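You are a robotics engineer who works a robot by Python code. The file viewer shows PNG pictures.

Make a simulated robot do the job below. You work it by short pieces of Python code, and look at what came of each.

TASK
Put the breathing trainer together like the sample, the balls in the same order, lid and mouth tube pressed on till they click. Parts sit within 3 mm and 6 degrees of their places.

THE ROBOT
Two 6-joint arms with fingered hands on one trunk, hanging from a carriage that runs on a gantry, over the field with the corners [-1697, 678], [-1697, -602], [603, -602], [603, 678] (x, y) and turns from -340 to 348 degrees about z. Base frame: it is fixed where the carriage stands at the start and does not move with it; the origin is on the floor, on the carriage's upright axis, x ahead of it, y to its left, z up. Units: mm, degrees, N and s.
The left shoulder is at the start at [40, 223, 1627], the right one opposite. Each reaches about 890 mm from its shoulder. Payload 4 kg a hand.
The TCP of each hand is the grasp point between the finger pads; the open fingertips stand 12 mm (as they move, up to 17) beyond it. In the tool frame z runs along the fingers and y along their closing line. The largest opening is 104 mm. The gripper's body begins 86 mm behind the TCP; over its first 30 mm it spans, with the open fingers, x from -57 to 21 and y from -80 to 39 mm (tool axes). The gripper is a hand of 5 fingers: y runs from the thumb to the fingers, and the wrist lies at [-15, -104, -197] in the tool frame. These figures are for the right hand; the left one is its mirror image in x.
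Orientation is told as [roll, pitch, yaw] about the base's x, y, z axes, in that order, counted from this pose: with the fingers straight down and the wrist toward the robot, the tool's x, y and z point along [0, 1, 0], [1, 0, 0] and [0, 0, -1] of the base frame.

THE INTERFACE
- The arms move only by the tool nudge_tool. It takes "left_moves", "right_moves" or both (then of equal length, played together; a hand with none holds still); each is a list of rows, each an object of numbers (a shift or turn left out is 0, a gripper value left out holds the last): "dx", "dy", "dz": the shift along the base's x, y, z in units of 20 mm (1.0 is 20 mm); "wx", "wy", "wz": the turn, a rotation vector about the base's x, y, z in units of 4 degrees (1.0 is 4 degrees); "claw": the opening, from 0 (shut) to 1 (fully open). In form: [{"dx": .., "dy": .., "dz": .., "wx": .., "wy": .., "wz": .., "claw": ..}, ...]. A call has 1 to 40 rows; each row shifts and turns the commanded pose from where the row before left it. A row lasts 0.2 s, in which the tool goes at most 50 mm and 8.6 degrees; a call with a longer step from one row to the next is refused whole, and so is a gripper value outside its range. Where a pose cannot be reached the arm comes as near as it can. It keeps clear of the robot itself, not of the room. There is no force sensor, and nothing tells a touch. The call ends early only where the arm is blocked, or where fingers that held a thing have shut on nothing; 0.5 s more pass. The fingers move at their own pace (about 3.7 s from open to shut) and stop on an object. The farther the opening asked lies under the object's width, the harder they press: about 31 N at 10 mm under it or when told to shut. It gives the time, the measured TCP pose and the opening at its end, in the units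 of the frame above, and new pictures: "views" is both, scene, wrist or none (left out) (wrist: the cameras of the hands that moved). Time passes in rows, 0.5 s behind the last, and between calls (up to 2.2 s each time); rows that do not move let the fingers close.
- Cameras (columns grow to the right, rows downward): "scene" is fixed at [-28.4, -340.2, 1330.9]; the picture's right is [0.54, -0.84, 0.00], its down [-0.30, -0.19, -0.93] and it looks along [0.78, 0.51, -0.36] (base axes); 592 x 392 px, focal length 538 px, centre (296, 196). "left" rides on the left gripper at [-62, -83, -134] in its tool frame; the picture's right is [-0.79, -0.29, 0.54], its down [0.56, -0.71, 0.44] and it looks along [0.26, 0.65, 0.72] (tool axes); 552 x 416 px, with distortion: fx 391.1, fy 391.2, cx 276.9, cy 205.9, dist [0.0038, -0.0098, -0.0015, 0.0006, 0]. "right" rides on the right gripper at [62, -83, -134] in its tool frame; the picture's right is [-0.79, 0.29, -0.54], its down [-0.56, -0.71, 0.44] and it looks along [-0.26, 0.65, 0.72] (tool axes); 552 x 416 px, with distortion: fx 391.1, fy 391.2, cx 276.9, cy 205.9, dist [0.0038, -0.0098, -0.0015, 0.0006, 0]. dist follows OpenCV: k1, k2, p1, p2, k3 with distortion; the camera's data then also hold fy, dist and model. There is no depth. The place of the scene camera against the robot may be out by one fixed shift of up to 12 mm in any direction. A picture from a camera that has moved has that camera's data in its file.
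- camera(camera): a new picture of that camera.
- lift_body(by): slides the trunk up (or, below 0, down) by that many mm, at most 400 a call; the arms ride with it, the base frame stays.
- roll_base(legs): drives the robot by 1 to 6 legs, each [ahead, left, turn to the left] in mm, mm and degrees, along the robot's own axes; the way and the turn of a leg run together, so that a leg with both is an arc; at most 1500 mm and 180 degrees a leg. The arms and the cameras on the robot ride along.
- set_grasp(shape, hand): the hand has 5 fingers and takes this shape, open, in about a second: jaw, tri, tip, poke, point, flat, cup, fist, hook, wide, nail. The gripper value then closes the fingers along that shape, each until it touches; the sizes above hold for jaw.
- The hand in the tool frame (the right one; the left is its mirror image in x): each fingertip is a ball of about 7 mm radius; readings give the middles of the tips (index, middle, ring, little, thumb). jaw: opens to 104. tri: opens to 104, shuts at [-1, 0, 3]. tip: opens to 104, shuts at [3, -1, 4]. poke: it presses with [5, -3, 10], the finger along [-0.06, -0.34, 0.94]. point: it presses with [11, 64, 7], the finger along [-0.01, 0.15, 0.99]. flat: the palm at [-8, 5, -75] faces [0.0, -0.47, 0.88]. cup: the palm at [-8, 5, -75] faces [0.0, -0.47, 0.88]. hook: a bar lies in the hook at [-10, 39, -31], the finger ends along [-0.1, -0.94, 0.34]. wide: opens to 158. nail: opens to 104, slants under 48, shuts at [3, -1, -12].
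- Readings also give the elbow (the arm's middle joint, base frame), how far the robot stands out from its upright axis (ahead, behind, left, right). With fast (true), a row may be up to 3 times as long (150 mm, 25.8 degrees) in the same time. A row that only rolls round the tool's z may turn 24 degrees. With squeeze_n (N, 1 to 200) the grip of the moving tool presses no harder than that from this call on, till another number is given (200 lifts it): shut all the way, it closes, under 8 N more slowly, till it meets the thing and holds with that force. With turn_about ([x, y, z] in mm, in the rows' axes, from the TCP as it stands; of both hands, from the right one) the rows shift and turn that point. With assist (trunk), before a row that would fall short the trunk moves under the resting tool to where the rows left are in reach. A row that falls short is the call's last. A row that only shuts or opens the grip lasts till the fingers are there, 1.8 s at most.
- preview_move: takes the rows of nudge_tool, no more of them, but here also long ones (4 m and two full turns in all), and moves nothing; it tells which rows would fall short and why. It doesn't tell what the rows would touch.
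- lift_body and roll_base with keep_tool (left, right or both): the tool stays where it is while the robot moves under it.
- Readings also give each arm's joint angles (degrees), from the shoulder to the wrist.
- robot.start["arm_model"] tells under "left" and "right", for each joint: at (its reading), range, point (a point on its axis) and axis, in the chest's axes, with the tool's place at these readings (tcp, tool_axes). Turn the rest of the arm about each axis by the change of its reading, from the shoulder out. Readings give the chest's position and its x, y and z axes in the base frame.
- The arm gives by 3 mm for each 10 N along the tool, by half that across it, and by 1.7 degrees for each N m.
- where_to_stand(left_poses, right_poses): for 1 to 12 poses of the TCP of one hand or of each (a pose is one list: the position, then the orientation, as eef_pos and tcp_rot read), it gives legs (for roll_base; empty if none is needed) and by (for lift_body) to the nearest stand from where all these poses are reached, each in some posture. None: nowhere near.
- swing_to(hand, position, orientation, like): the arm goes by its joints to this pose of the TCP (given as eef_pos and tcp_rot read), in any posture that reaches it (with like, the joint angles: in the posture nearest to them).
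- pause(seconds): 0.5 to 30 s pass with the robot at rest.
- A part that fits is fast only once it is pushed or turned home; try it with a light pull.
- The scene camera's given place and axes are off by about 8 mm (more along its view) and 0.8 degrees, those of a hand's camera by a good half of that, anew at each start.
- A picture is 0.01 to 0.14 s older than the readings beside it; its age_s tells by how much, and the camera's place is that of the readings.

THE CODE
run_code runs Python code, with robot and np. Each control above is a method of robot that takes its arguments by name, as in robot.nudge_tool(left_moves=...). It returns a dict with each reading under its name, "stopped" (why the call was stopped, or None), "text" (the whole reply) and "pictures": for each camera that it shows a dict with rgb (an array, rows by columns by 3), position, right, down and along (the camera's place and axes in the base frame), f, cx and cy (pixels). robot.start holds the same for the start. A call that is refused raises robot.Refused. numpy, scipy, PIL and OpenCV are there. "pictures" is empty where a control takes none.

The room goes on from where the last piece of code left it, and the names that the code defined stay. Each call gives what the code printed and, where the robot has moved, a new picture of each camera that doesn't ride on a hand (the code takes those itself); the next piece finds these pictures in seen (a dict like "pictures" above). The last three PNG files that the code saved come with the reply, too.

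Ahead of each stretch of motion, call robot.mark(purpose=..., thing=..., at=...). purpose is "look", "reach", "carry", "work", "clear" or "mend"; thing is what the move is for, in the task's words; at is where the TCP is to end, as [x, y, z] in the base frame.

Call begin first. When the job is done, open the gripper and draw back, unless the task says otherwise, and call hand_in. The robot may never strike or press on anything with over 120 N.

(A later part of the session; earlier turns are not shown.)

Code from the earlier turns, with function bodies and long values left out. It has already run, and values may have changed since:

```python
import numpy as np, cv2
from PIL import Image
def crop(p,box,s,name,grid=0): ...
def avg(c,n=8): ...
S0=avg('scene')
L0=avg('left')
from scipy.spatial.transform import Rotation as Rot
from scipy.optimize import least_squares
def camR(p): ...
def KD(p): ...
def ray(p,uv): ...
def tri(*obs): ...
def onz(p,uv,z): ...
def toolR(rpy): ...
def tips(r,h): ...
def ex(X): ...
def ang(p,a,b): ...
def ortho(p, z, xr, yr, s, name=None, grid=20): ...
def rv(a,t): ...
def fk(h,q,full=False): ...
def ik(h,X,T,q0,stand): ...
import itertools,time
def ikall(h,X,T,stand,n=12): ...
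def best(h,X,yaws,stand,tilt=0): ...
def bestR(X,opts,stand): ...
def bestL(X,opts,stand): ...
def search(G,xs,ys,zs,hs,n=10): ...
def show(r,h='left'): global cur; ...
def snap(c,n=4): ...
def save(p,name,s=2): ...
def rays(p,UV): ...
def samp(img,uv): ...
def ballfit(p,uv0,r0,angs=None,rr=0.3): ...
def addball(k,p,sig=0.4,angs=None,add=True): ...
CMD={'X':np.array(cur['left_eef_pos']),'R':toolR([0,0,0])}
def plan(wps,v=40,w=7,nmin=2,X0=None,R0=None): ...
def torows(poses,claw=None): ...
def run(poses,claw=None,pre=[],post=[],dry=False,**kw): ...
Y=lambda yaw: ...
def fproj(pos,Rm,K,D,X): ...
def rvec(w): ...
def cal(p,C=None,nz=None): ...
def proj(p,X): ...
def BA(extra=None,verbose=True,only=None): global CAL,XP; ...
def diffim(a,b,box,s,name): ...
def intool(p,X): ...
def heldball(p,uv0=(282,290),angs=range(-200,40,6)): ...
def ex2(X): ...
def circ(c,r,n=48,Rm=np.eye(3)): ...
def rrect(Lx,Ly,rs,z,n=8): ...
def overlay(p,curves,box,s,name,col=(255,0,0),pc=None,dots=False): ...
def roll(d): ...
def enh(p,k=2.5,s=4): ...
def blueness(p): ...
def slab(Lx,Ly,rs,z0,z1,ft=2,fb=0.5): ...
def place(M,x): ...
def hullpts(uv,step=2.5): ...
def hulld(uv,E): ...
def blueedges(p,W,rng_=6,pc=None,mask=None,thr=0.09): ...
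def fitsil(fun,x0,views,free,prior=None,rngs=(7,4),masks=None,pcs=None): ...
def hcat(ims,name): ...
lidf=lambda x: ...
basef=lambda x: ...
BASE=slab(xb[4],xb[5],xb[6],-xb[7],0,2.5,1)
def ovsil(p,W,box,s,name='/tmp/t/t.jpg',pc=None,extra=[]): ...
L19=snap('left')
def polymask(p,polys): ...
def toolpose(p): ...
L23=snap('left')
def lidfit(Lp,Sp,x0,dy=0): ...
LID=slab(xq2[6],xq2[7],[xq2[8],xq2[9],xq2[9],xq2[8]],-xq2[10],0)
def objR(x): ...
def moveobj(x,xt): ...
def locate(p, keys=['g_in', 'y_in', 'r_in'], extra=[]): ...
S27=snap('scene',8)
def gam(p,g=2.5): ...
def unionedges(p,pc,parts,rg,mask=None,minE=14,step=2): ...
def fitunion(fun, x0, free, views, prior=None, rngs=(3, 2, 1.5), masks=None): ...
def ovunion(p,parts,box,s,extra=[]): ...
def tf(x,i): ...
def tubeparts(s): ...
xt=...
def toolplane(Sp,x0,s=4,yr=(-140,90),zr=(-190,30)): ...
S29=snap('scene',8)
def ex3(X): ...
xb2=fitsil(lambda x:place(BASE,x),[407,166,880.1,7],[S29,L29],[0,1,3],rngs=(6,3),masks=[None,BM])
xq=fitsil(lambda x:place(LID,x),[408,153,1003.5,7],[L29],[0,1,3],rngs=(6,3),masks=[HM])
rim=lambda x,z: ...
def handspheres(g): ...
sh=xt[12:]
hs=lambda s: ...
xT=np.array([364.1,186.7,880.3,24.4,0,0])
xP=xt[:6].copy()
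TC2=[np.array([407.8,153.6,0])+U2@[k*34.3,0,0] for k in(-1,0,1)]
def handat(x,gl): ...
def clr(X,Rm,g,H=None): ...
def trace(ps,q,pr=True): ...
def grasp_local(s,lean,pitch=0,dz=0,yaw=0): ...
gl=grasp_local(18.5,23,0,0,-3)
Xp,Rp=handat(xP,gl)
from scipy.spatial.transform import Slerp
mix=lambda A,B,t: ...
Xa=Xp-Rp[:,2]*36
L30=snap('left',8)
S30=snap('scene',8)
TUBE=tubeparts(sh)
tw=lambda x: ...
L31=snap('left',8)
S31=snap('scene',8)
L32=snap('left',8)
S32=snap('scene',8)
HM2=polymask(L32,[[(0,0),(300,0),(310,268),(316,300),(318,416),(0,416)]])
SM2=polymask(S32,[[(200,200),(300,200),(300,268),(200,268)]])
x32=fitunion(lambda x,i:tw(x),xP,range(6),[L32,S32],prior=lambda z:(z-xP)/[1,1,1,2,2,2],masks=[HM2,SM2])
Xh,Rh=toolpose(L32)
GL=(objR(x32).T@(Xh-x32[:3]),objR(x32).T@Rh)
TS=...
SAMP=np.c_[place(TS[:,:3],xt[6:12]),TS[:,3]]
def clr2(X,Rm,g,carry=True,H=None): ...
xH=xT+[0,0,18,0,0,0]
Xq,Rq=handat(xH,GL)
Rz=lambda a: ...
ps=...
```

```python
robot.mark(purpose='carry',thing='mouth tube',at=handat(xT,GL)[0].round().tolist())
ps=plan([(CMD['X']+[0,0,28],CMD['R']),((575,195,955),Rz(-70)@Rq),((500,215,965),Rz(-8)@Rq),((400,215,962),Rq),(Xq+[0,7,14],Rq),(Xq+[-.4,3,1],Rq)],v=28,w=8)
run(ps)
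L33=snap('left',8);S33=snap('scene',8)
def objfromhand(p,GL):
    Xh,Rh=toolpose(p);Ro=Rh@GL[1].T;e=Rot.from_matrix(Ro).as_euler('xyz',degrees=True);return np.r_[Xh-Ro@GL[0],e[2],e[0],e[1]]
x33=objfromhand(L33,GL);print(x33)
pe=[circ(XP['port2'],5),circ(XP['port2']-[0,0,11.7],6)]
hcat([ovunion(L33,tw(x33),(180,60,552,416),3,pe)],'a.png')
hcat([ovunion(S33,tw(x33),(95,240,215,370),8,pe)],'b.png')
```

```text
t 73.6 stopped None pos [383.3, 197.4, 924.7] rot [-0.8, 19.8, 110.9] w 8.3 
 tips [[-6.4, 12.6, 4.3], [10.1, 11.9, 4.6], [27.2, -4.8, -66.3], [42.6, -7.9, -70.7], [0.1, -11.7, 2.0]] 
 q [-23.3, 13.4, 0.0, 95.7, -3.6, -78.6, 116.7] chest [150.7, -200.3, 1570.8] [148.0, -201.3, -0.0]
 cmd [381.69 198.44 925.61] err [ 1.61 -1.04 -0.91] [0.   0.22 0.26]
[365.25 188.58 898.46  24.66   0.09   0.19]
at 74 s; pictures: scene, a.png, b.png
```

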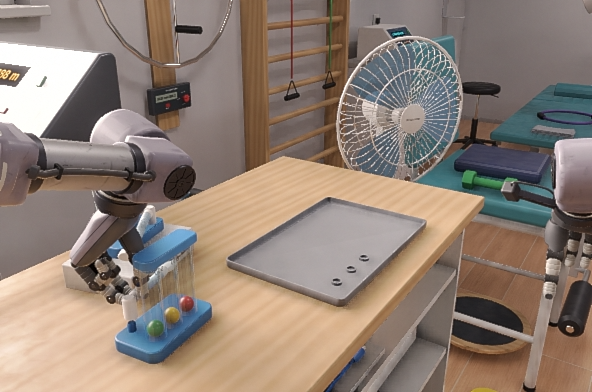

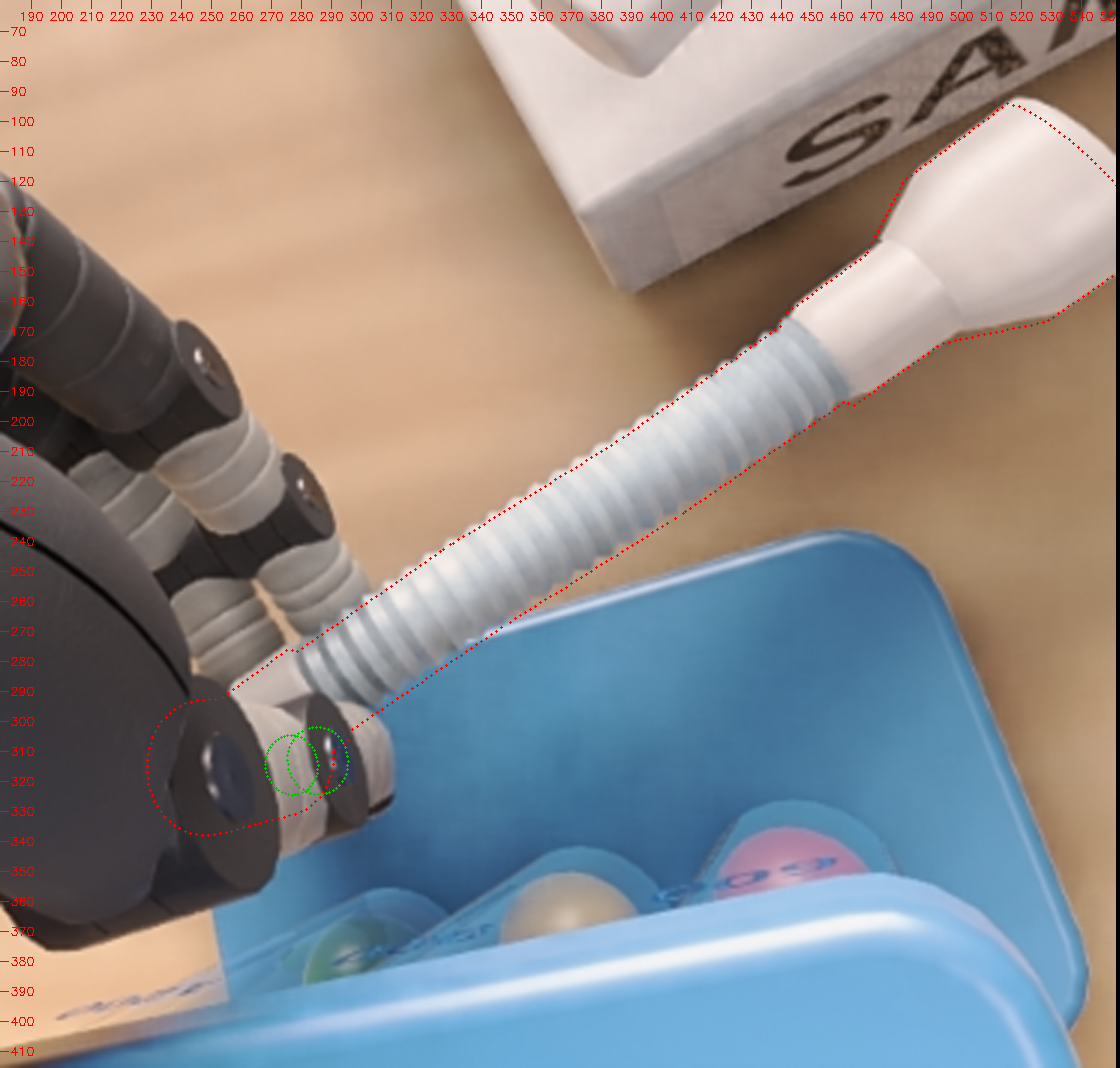

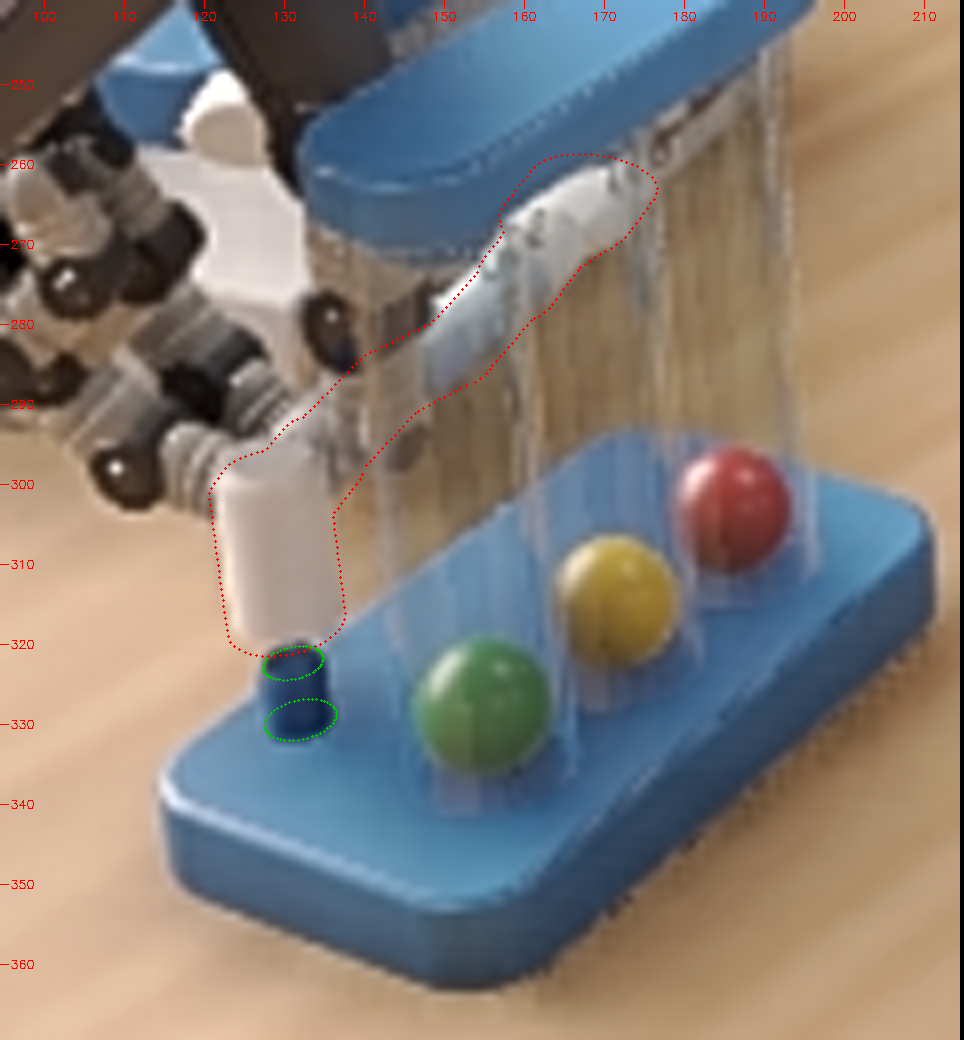

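```python
tb=[circ(c+[0,0,880.2],14.5,96) for c in TC2]
def sph(c,r,pc):
    d=c-pc['position'];D=np.linalg.norm(d);d/=D;a=np.cross(d,[0,0,1.]);a/=np.linalg.norm(a);return circ(c-d*r*r/D,r*np.sqrt(1-(r/D)**2),64,np.c_[a,np.cross(d,a),d])
def ov33(p,x,name):
    pc=cal(p);e=tb+[sph(XP[k],11.25,pc) for k in('g2','y2','r2')]+[np.linspace([430.4,263.4,904.6],[430.4,263.4,861.7],30)]
    im=ovunion(p,tw(x),(200,80,552,416),4,e)
    for W in (place(BASE,xb2),place(LID,xq)):
        Q,_=hullpts(proj(pc,W),1.5)
        for u in (Q-[200,80]+.5)*4: cv2.circle(im,(int(u[0]),int(u[1])),1,(255,255,0),-1)
    Image.fromarray(im).save(name)
ov33(L33,x33,'a.png')
diffim(S29,S33,(100,240,220,370),5,'b.png')
crop(S33,(112,285,152,340),18,'c.png',5);
```

```text
at 74 s; pictures: a.png, b.png, c.png
```

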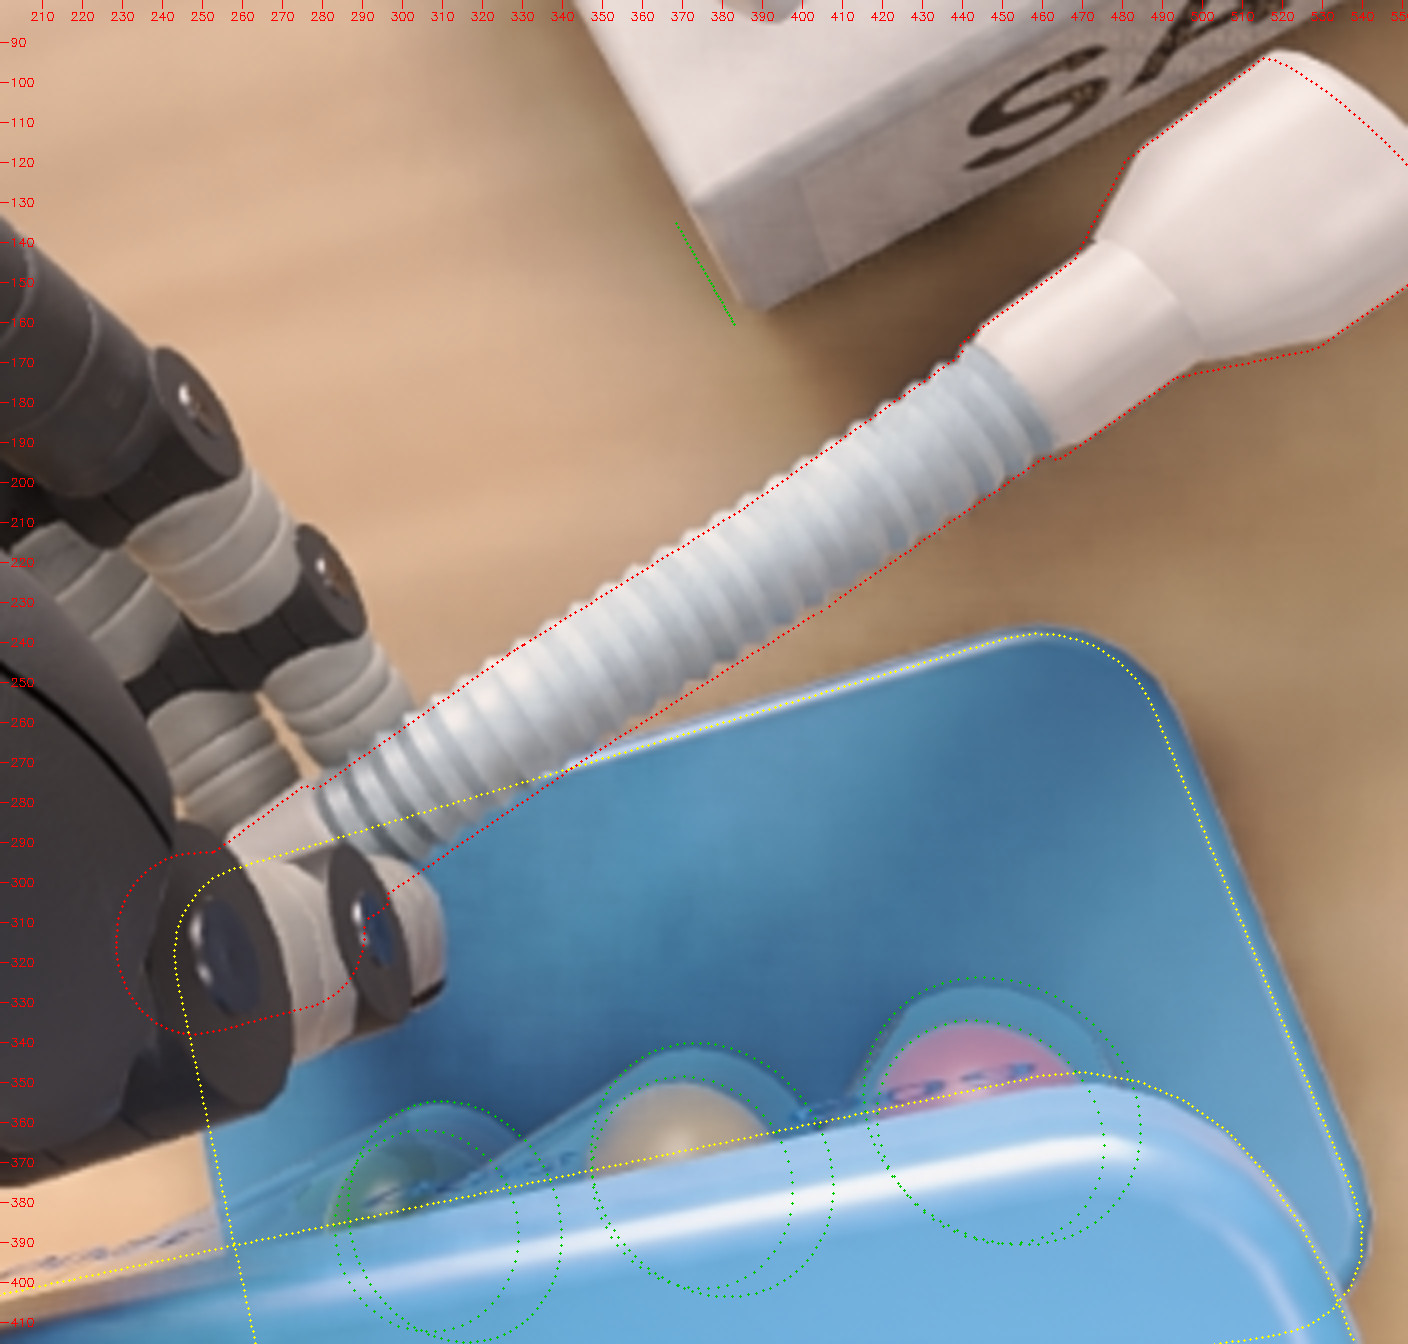

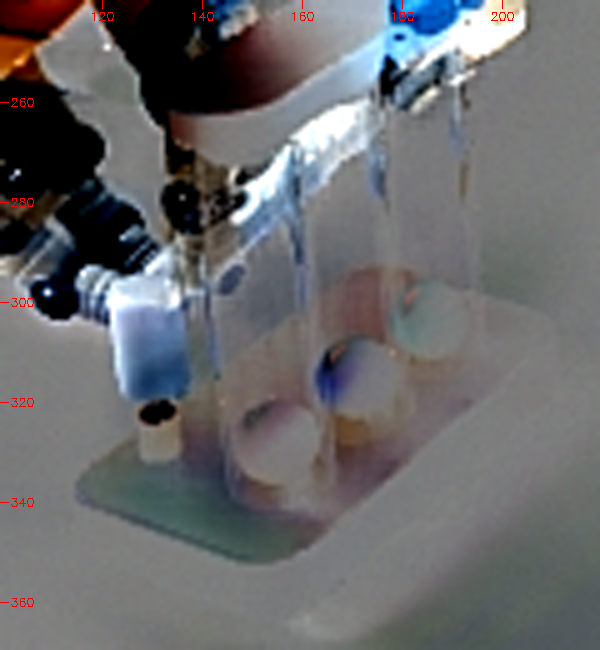

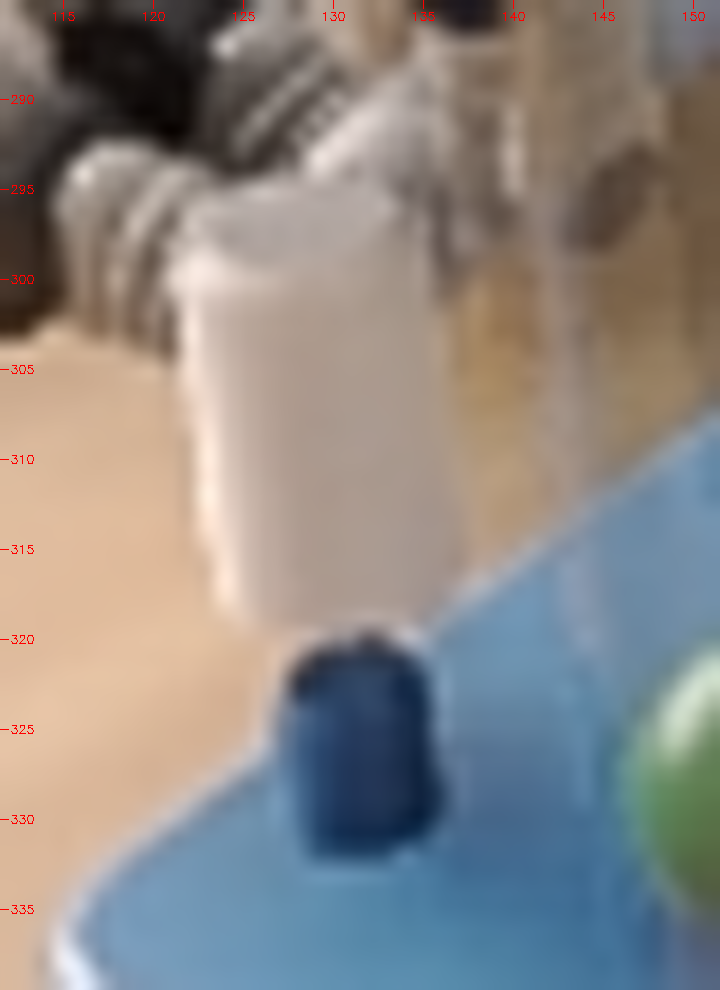

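```python
def reg_on_trainer(p):
    # register on the visible arcs of balls and the lid outline
    p['nz']=np.zeros(6)
    for rg in (5,2.5):
        pc=cal(p);Wl=place(LID,xq);ul=proj(pc,Wl);obs=[]
        for k in ('y2','r2'):
            W=sph(XP[k],11.25,pc);E=unionedges(p,pc,[W],rg,step=1.5)[0];E=E[hulld(ul,E)>5]
            obs.append((W,E,1.0))
        m=np.zeros(p['rgb'].shape[:2],bool);m[:,:200]=True
        E=unionedges(p,pc,[Wl],rg*1.6,mask=m,step=6)[0];obs.append((Wl,E,.3))
        s=least_squares(lambda n:np.r_[np.concatenate([w*hulld(proj(cal(p,None,n),W),E) for W,E,w in obs if len(E)]),n/[.8,.8,.8,.07,.07,.07]*2],p['nz'],loss='soft_l1',f_scale=.5);p['nz']=s.x
    print('nz',s.x,[len(o[1]) for o in obs],np.median(np.abs(s.fun)))
reg_on_trainer(L33)
HM30=polymask(L32,[[(0,0),(300,0),(300,300),(325,330),(325,416),(0,416)]])
HM31=polymask(L32,[[(0,0),(300,0),(300,258),(255,285),(262,312),(325,318),(325,416),(0,416)]])
SM33=~polymask(S33,[[(115,304),(140,302),(140,322),(115,322)],[(150,275),(160,270),(176,262),(176,292),(148,292)]])
views=[L23,S27,L19,L30,L31,L0,S0,L33,S33];masks=[None,polymask(S27,[[(235,262),(248,262),(248,272),(235,272)]]),None,HM30,HM31,None,None,HM2,SM33]
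# x: loose 0:6, sample 6:12, held 12:18, shape 18:36, per-picture shifts 36:51
pi_={0:0,2:1,3:2,4:3,5:4}
def tf2(x,i):
    ps_=x[:6] if i<5 else x[6:12] if i<7 else x[12:18]
    off=x[36+3*pi_[i]:39+3*pi_[i]] if i in pi_ else 0
    return [place(W,ps_)+off for W in tubeparts(x[18:36])]
sh1=sh.copy();sh1[8]+=2
x0=np.r_[xt[:12],x33,sh1,np.zeros(15)]
t0=time.time()
xj=fitunion(tf2,x0,[i for i in range(51) if i not in(10,11)],views,prior=lambda z:np.r_[(z[18:36]-sh1)/1.5,(z[8]-924.4)/.5,(z[20]-z[21])/.7,(z[18]-z[35])/.3,z[36:]/.4,(z[12:18]-x33)/2],rngs=(2.2,1.5),masks=masks)
print(time.time()-t0,xj[12:18],x33)
sh=xj[18:36];TUBE=tubeparts(sh);xh=xj[12:18]
ov33(L33,xh,'a.png');hcat([ovunion(S33,tw(xh),(110,250,185,340),12,pe)],'b.png')
```

```text
nz [ 0.13  0.13 -2.23 -0.   -0.02 -0.01] [38, 38, 61] 0.17441554361386125
fit [ 615.78  183.18  866.64 -122.48    7.02    2.53  562.55  359.57  925.19  212.7     0.      0.    366.49  189.06  898.12   24.47   -1.02    0.13
    9.62   30.1    21.8    22.48   19.43  105.72  119.21  130.12  145.46    8.01    6.9    13.6     7.55   19.38   10.93    7.91    7.98    9.61
    0.      0.18   -1.63   -0.08    0.53    0.58    0.32   -0.96    0.33   -0.29    0.08   -0.04   -1.28    0.06   -0.03] [(193, 0.18), (94, 0.19), (109, 0.16), (211, 0.25), (247, 0.29), (140, 0.16), (91, 0.18), (215, 0.23), (56, 0.31)]
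16.583972215652466 [366.49 189.06 898.12  24.47  -1.02   0.13] [365.25 188.58 898.46  24.66   0.09   0.19]
at 74 s; pictures: a.png, b.png
```

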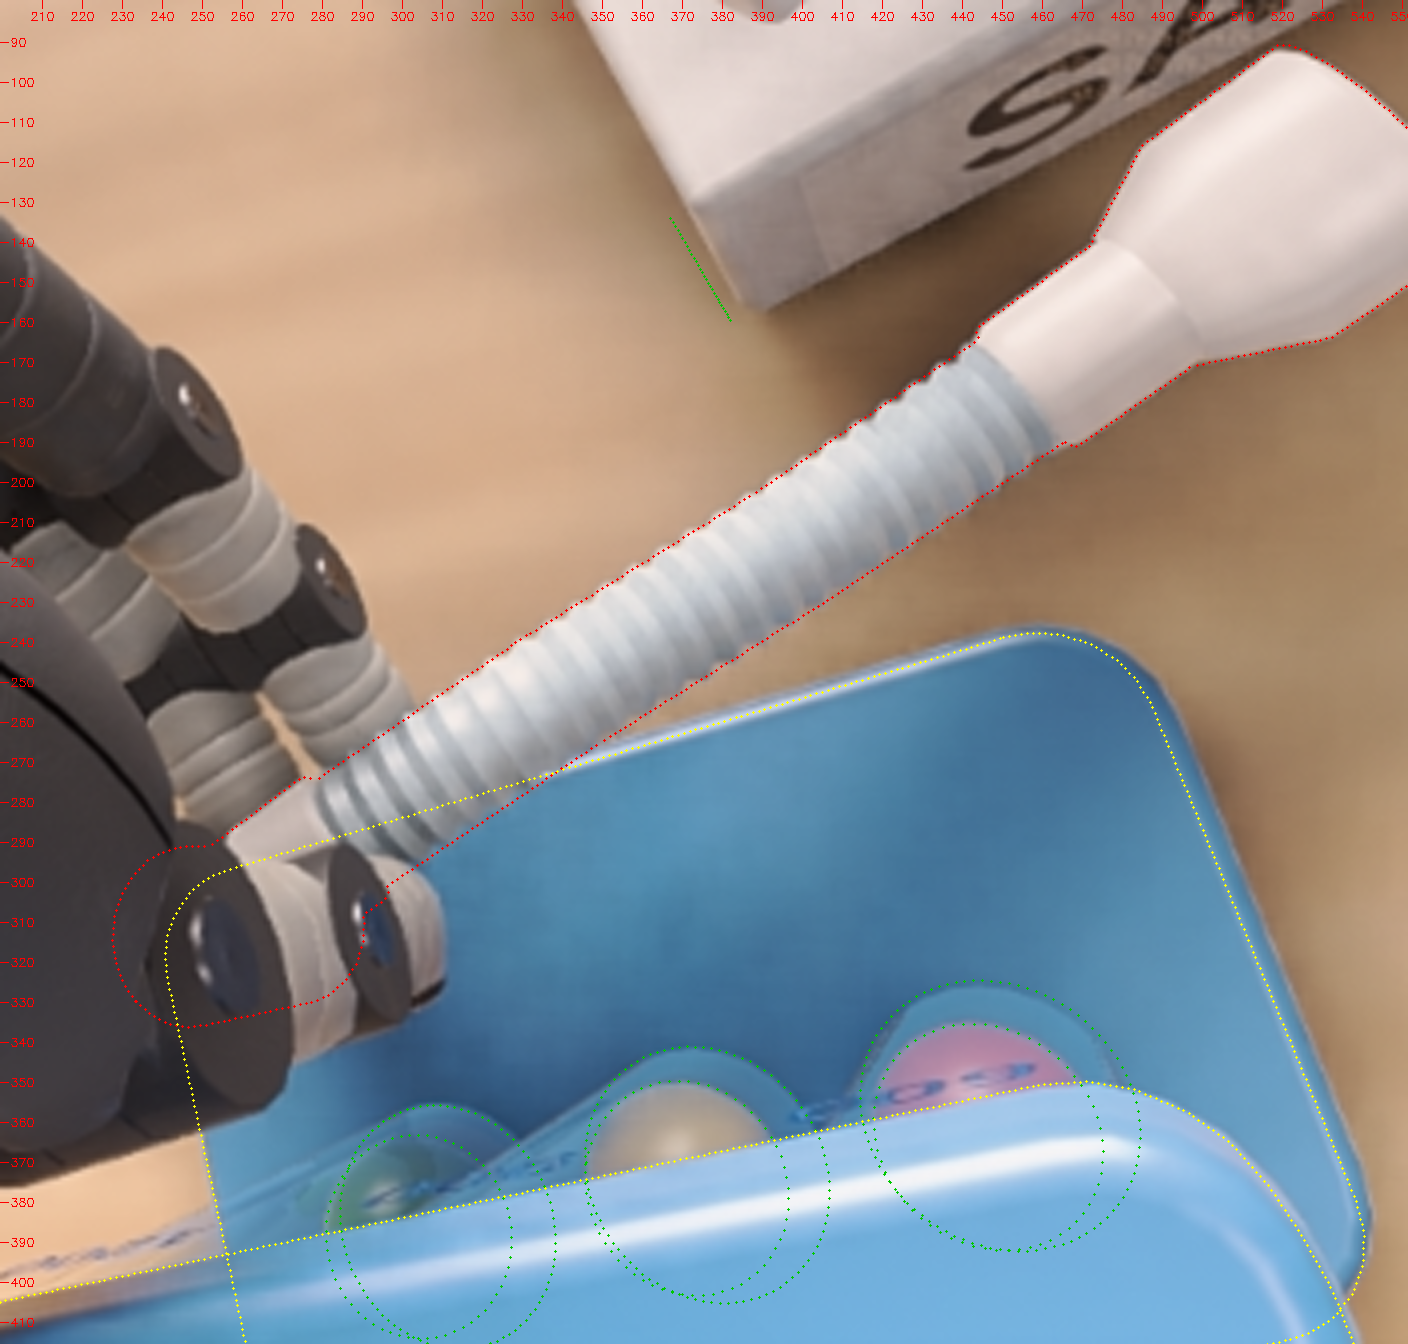

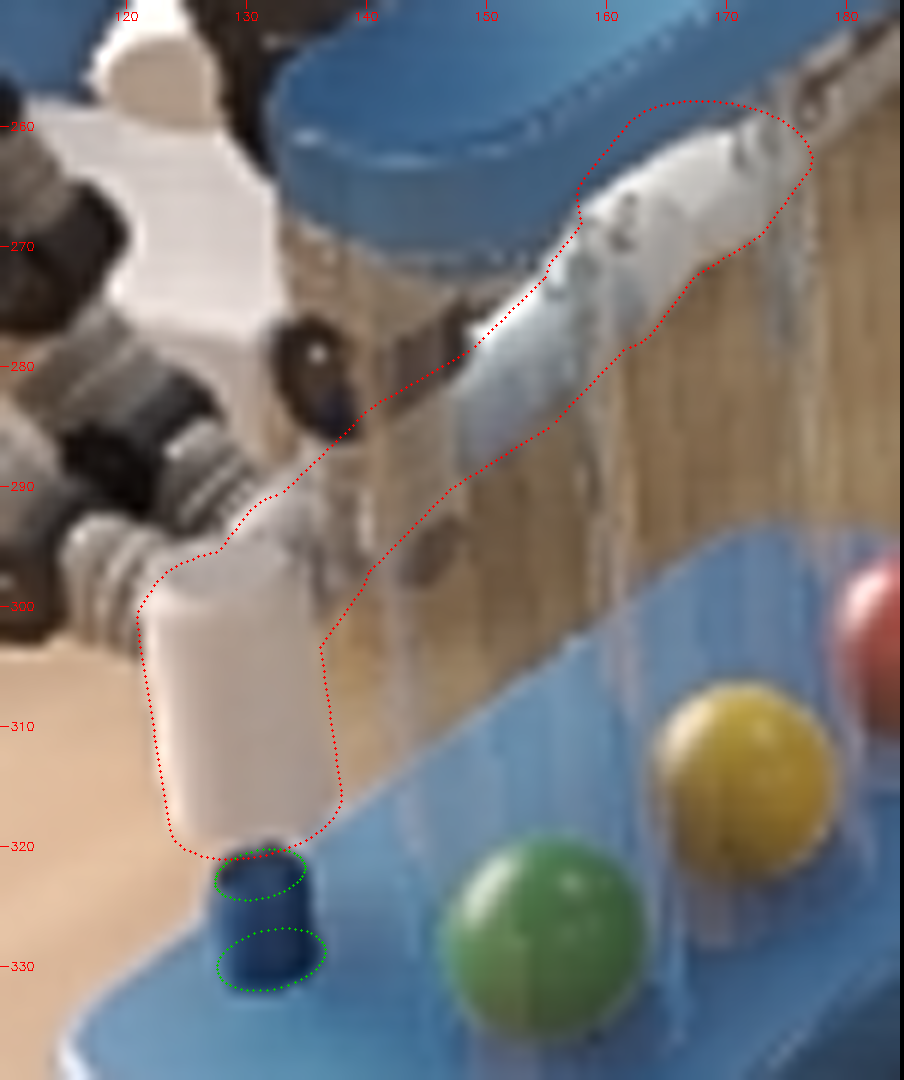

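```python
X1=CMD['X']+[-1.7,-2.1,-2];R1_=CMD['R']
run([(X1,R1_)]+[(X1+[0,0,-d],R1_) for d in (2,4.5,7,9.5,11.5)])
L34=snap('left',8);S34=snap('scene',8)
hcat([crop(p,(112,285,152,340),14,'/tmp/t/t.jpg',5) for p in (S33,S34)],'a.png')
diffim(S33,S34,(100,240,220,370),5,'b.png')
hcat([crop(p,(200,80,552,416),2,'/tmp/t/t.jpg',20) for p in (L33,L34)],'c.png')
```

```text
t 75.1 stopped None pos [380.2, 197.6, 913.5] rot [-0.8, 19.8, 110.9] w 8.2 
 tips [[-6.4, 12.6, 4.3], [9.5, 11.2, 3.9], [27.2, -4.8, -66.3], [42.6, -7.9, -70.7], [0.1, -11.7, 2.0]] 
 q [-22.8, 12.6, 0.0, 92.8, -4.4, -76.3, 116.6] chest [150.6, -200.4, 1570.8] [148.0, -201.3, -0.0]
 cmd [379.99 196.34 912.11] err [0.21 1.26 1.39] [0.   0.22 0.26]
at 75 s; pictures: scene, a.png, b.png, c.png
```

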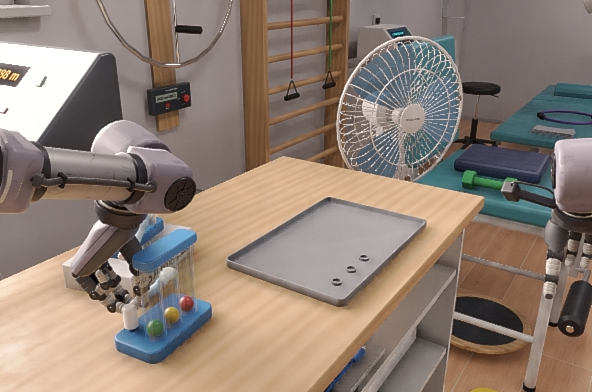

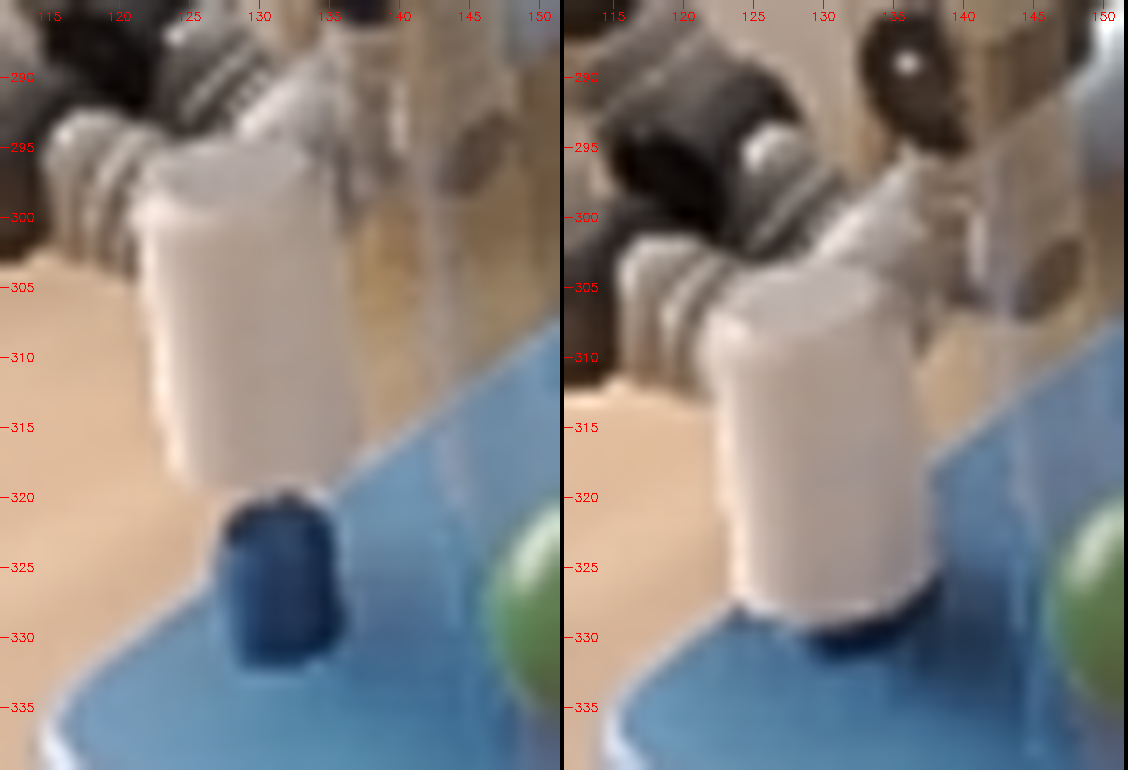

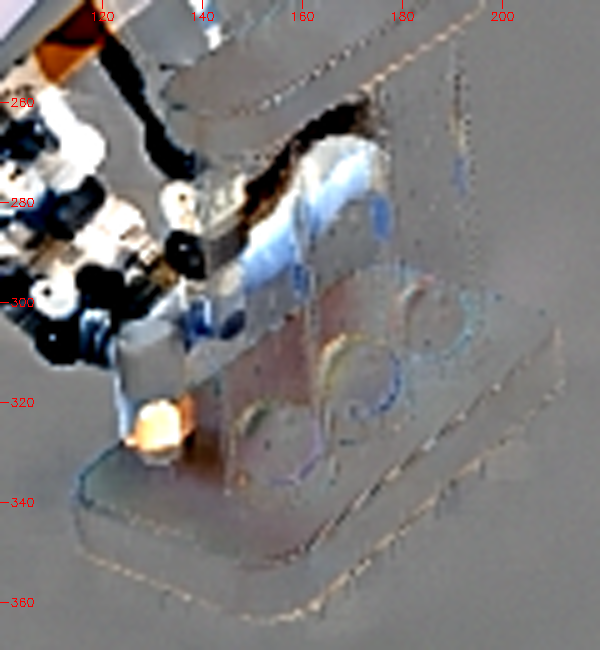

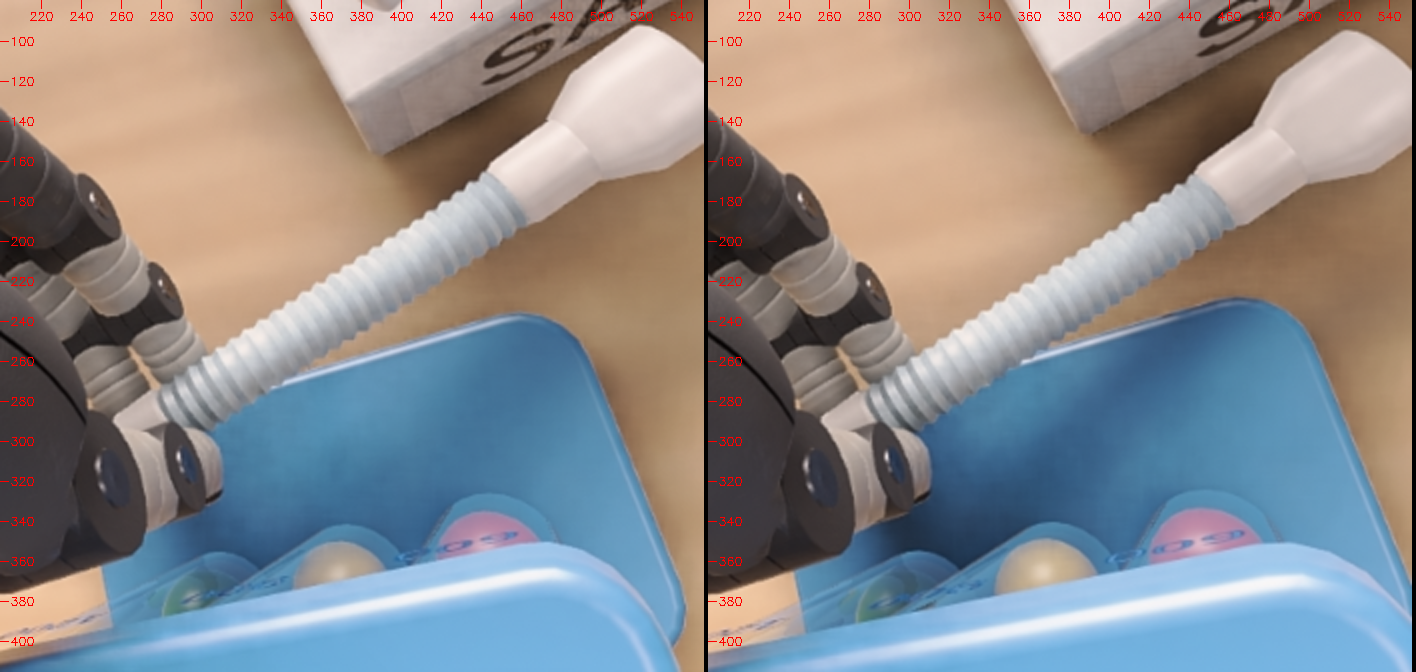

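```python
robot.mark(purpose='work',thing='mouth tube',at=(CMD['X']+[0,0,-7]).round().tolist())
X1=CMD['X'].copy();R1_=CMD['R'];ax=Rz(24.4)@[0,1,0]
run([(X1+[0,0,-d],rv(ax,-a)@R1_) for d,a in ((2,0),(4.5,0),(7,0.2),(9.5,0.6),(11.5,1.0))])
L35=snap('left',8);S35=snap('scene',8)
xfin=np.r_[363.9,187.0,880.6,24.4,0,0]
hcat([crop(S34,(112,285,152,340),14,'/tmp/t/t.jpg',5),ovunion(S35,tw(xfin),(112,285,152,340),14)],'a.png')
hcat([ovunion(S35,tw(xfin),(100,240,220,370),7)],'b.png')
hcat([crop(p,(200,80,552,416),2,'/tmp/t/t.jpg',20) for p in (L34,L35)],'c.png')
```

```text
t 76.6 stopped None pos [380.4, 197.4, 904.7] rot [-1.9, 19.5, 110.5] w 8.7 
 tips [[-5.6, 11.5, 3.9], [10.1, 10.0, 2.2], [26.9, -4.0, -66.7], [43.3, -7.1, -70.8], [1.2, -13.2, 2.8]] 
 q [-22.5, 12.0, 0.0, 90.8, -5.7, -73.8, 117.1] chest [150.5, -200.1, 1571.0] [148.0, -201.4, -0.0]
 cmd [379.99 196.34 900.61] err [0.41 1.06 4.09] [0.23 0.26 0.24]
at 77 s; pictures: scene, a.png, b.png, c.png
```

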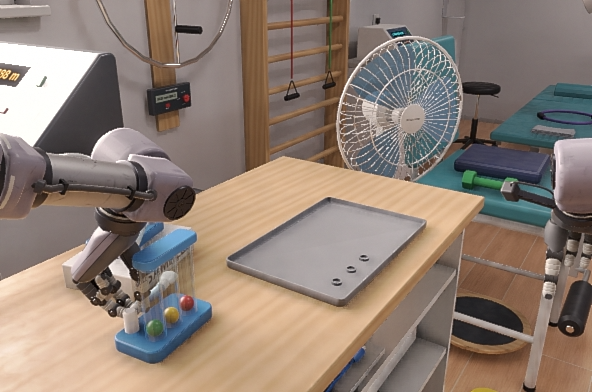

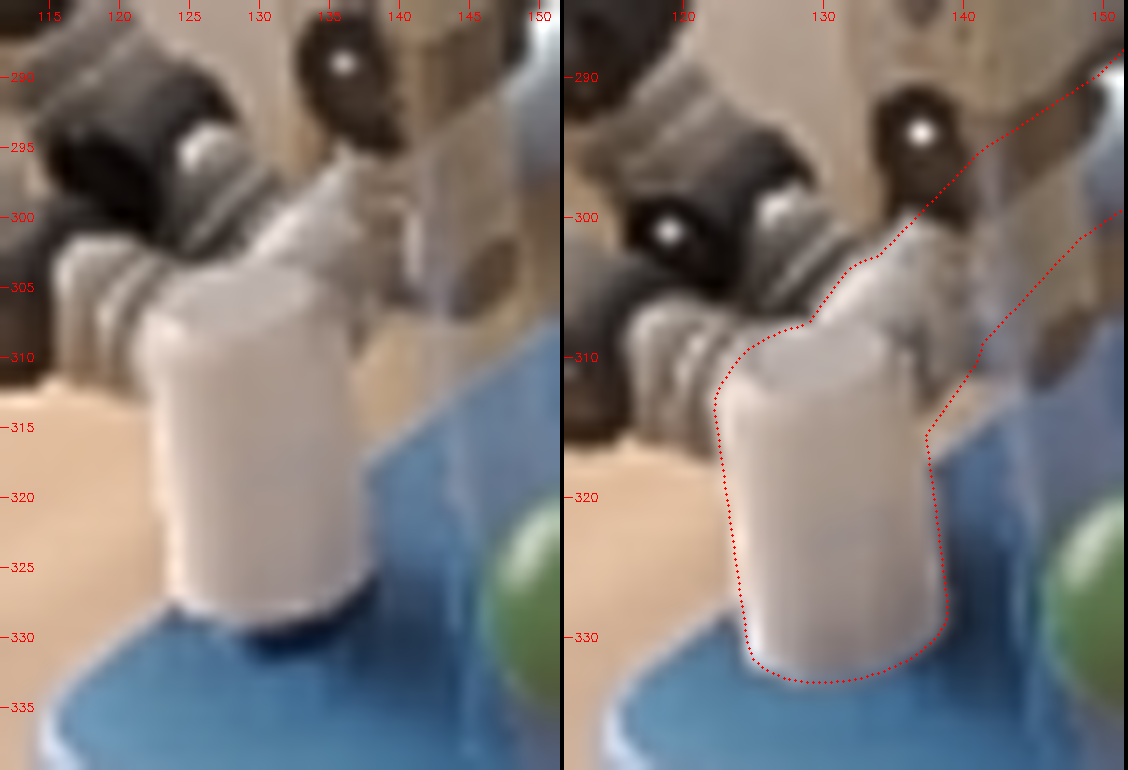

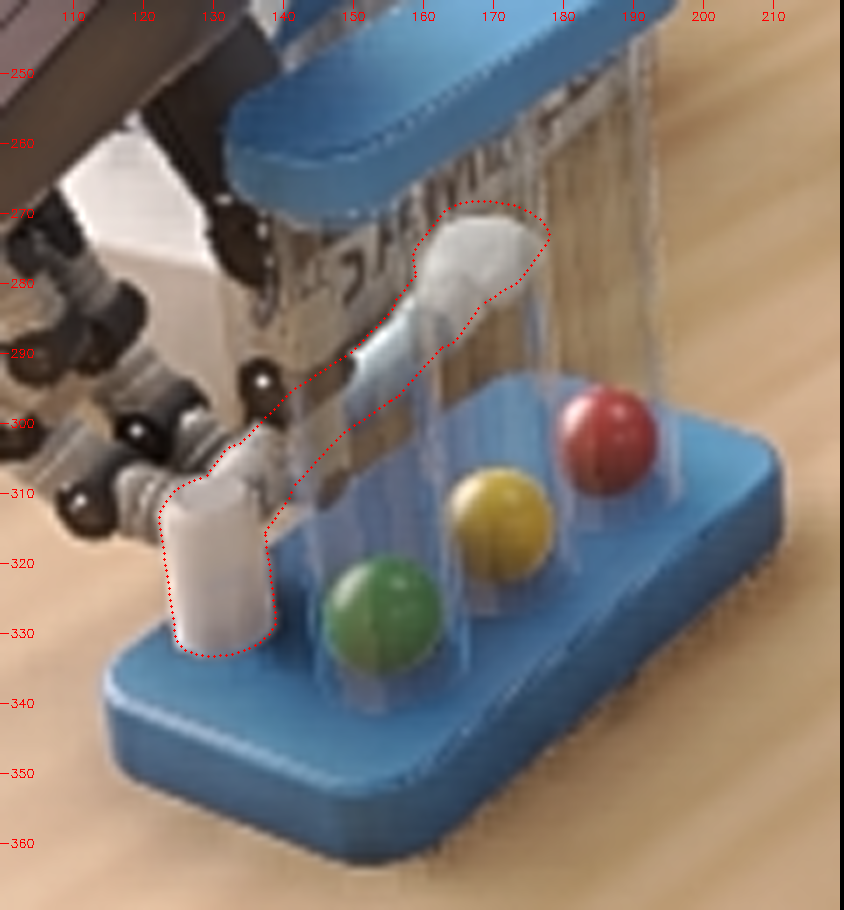

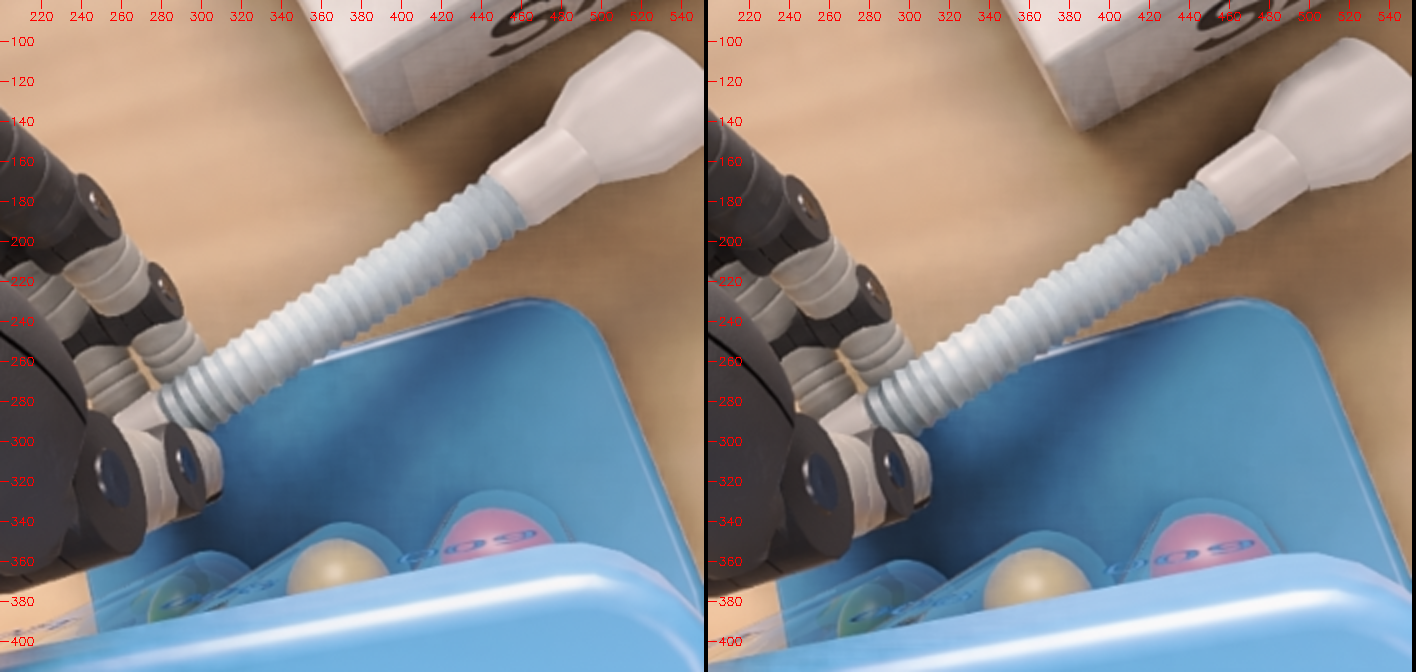

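```python
X1=CMD['X'].copy();R1_=CMD['R']
run([(X1+[0,0,-d],rv(ax,-a)@R1_) for d,a in ((2,0.3),(4.5,0.6))])
L36=snap('left',8);S36=snap('scene',8)
hcat([ovunion(p,tw(xfin),(112,285,152,340),14) for p in (S35,S36)],'a.png')
diffim(S35,S36,(100,240,220,370),6,'b.png')
hcat([crop(p,(200,80,552,416),2,'/tmp/t/t.jpg',20) for p in (L35,L36)],'c.png')
```

```text
t 77.6 stopped None pos [381.3, 198.6, 901.8] rot [-2.9, 19.2, 110.1] w 8.6 
 tips [[-6.0, 10.1, 3.1], [10.1, 9.1, 2.1], [26.9, -4.0, -66.7], [43.3, -7.1, -70.8], [0.5, -15.2, 2.2]] 
 q [-22.8, 11.6, 0.0, 90.4, -6.8, -72.5, 117.7] chest [150.5, -199.9, 1570.9] [148.0, -201.3, -0.0]
 cmd [379.99 196.34 896.11] err [1.31 2.26 5.69] [0.59 0.02 0.17]
at 78 s; pictures: scene, a.png, b.png, c.png
```

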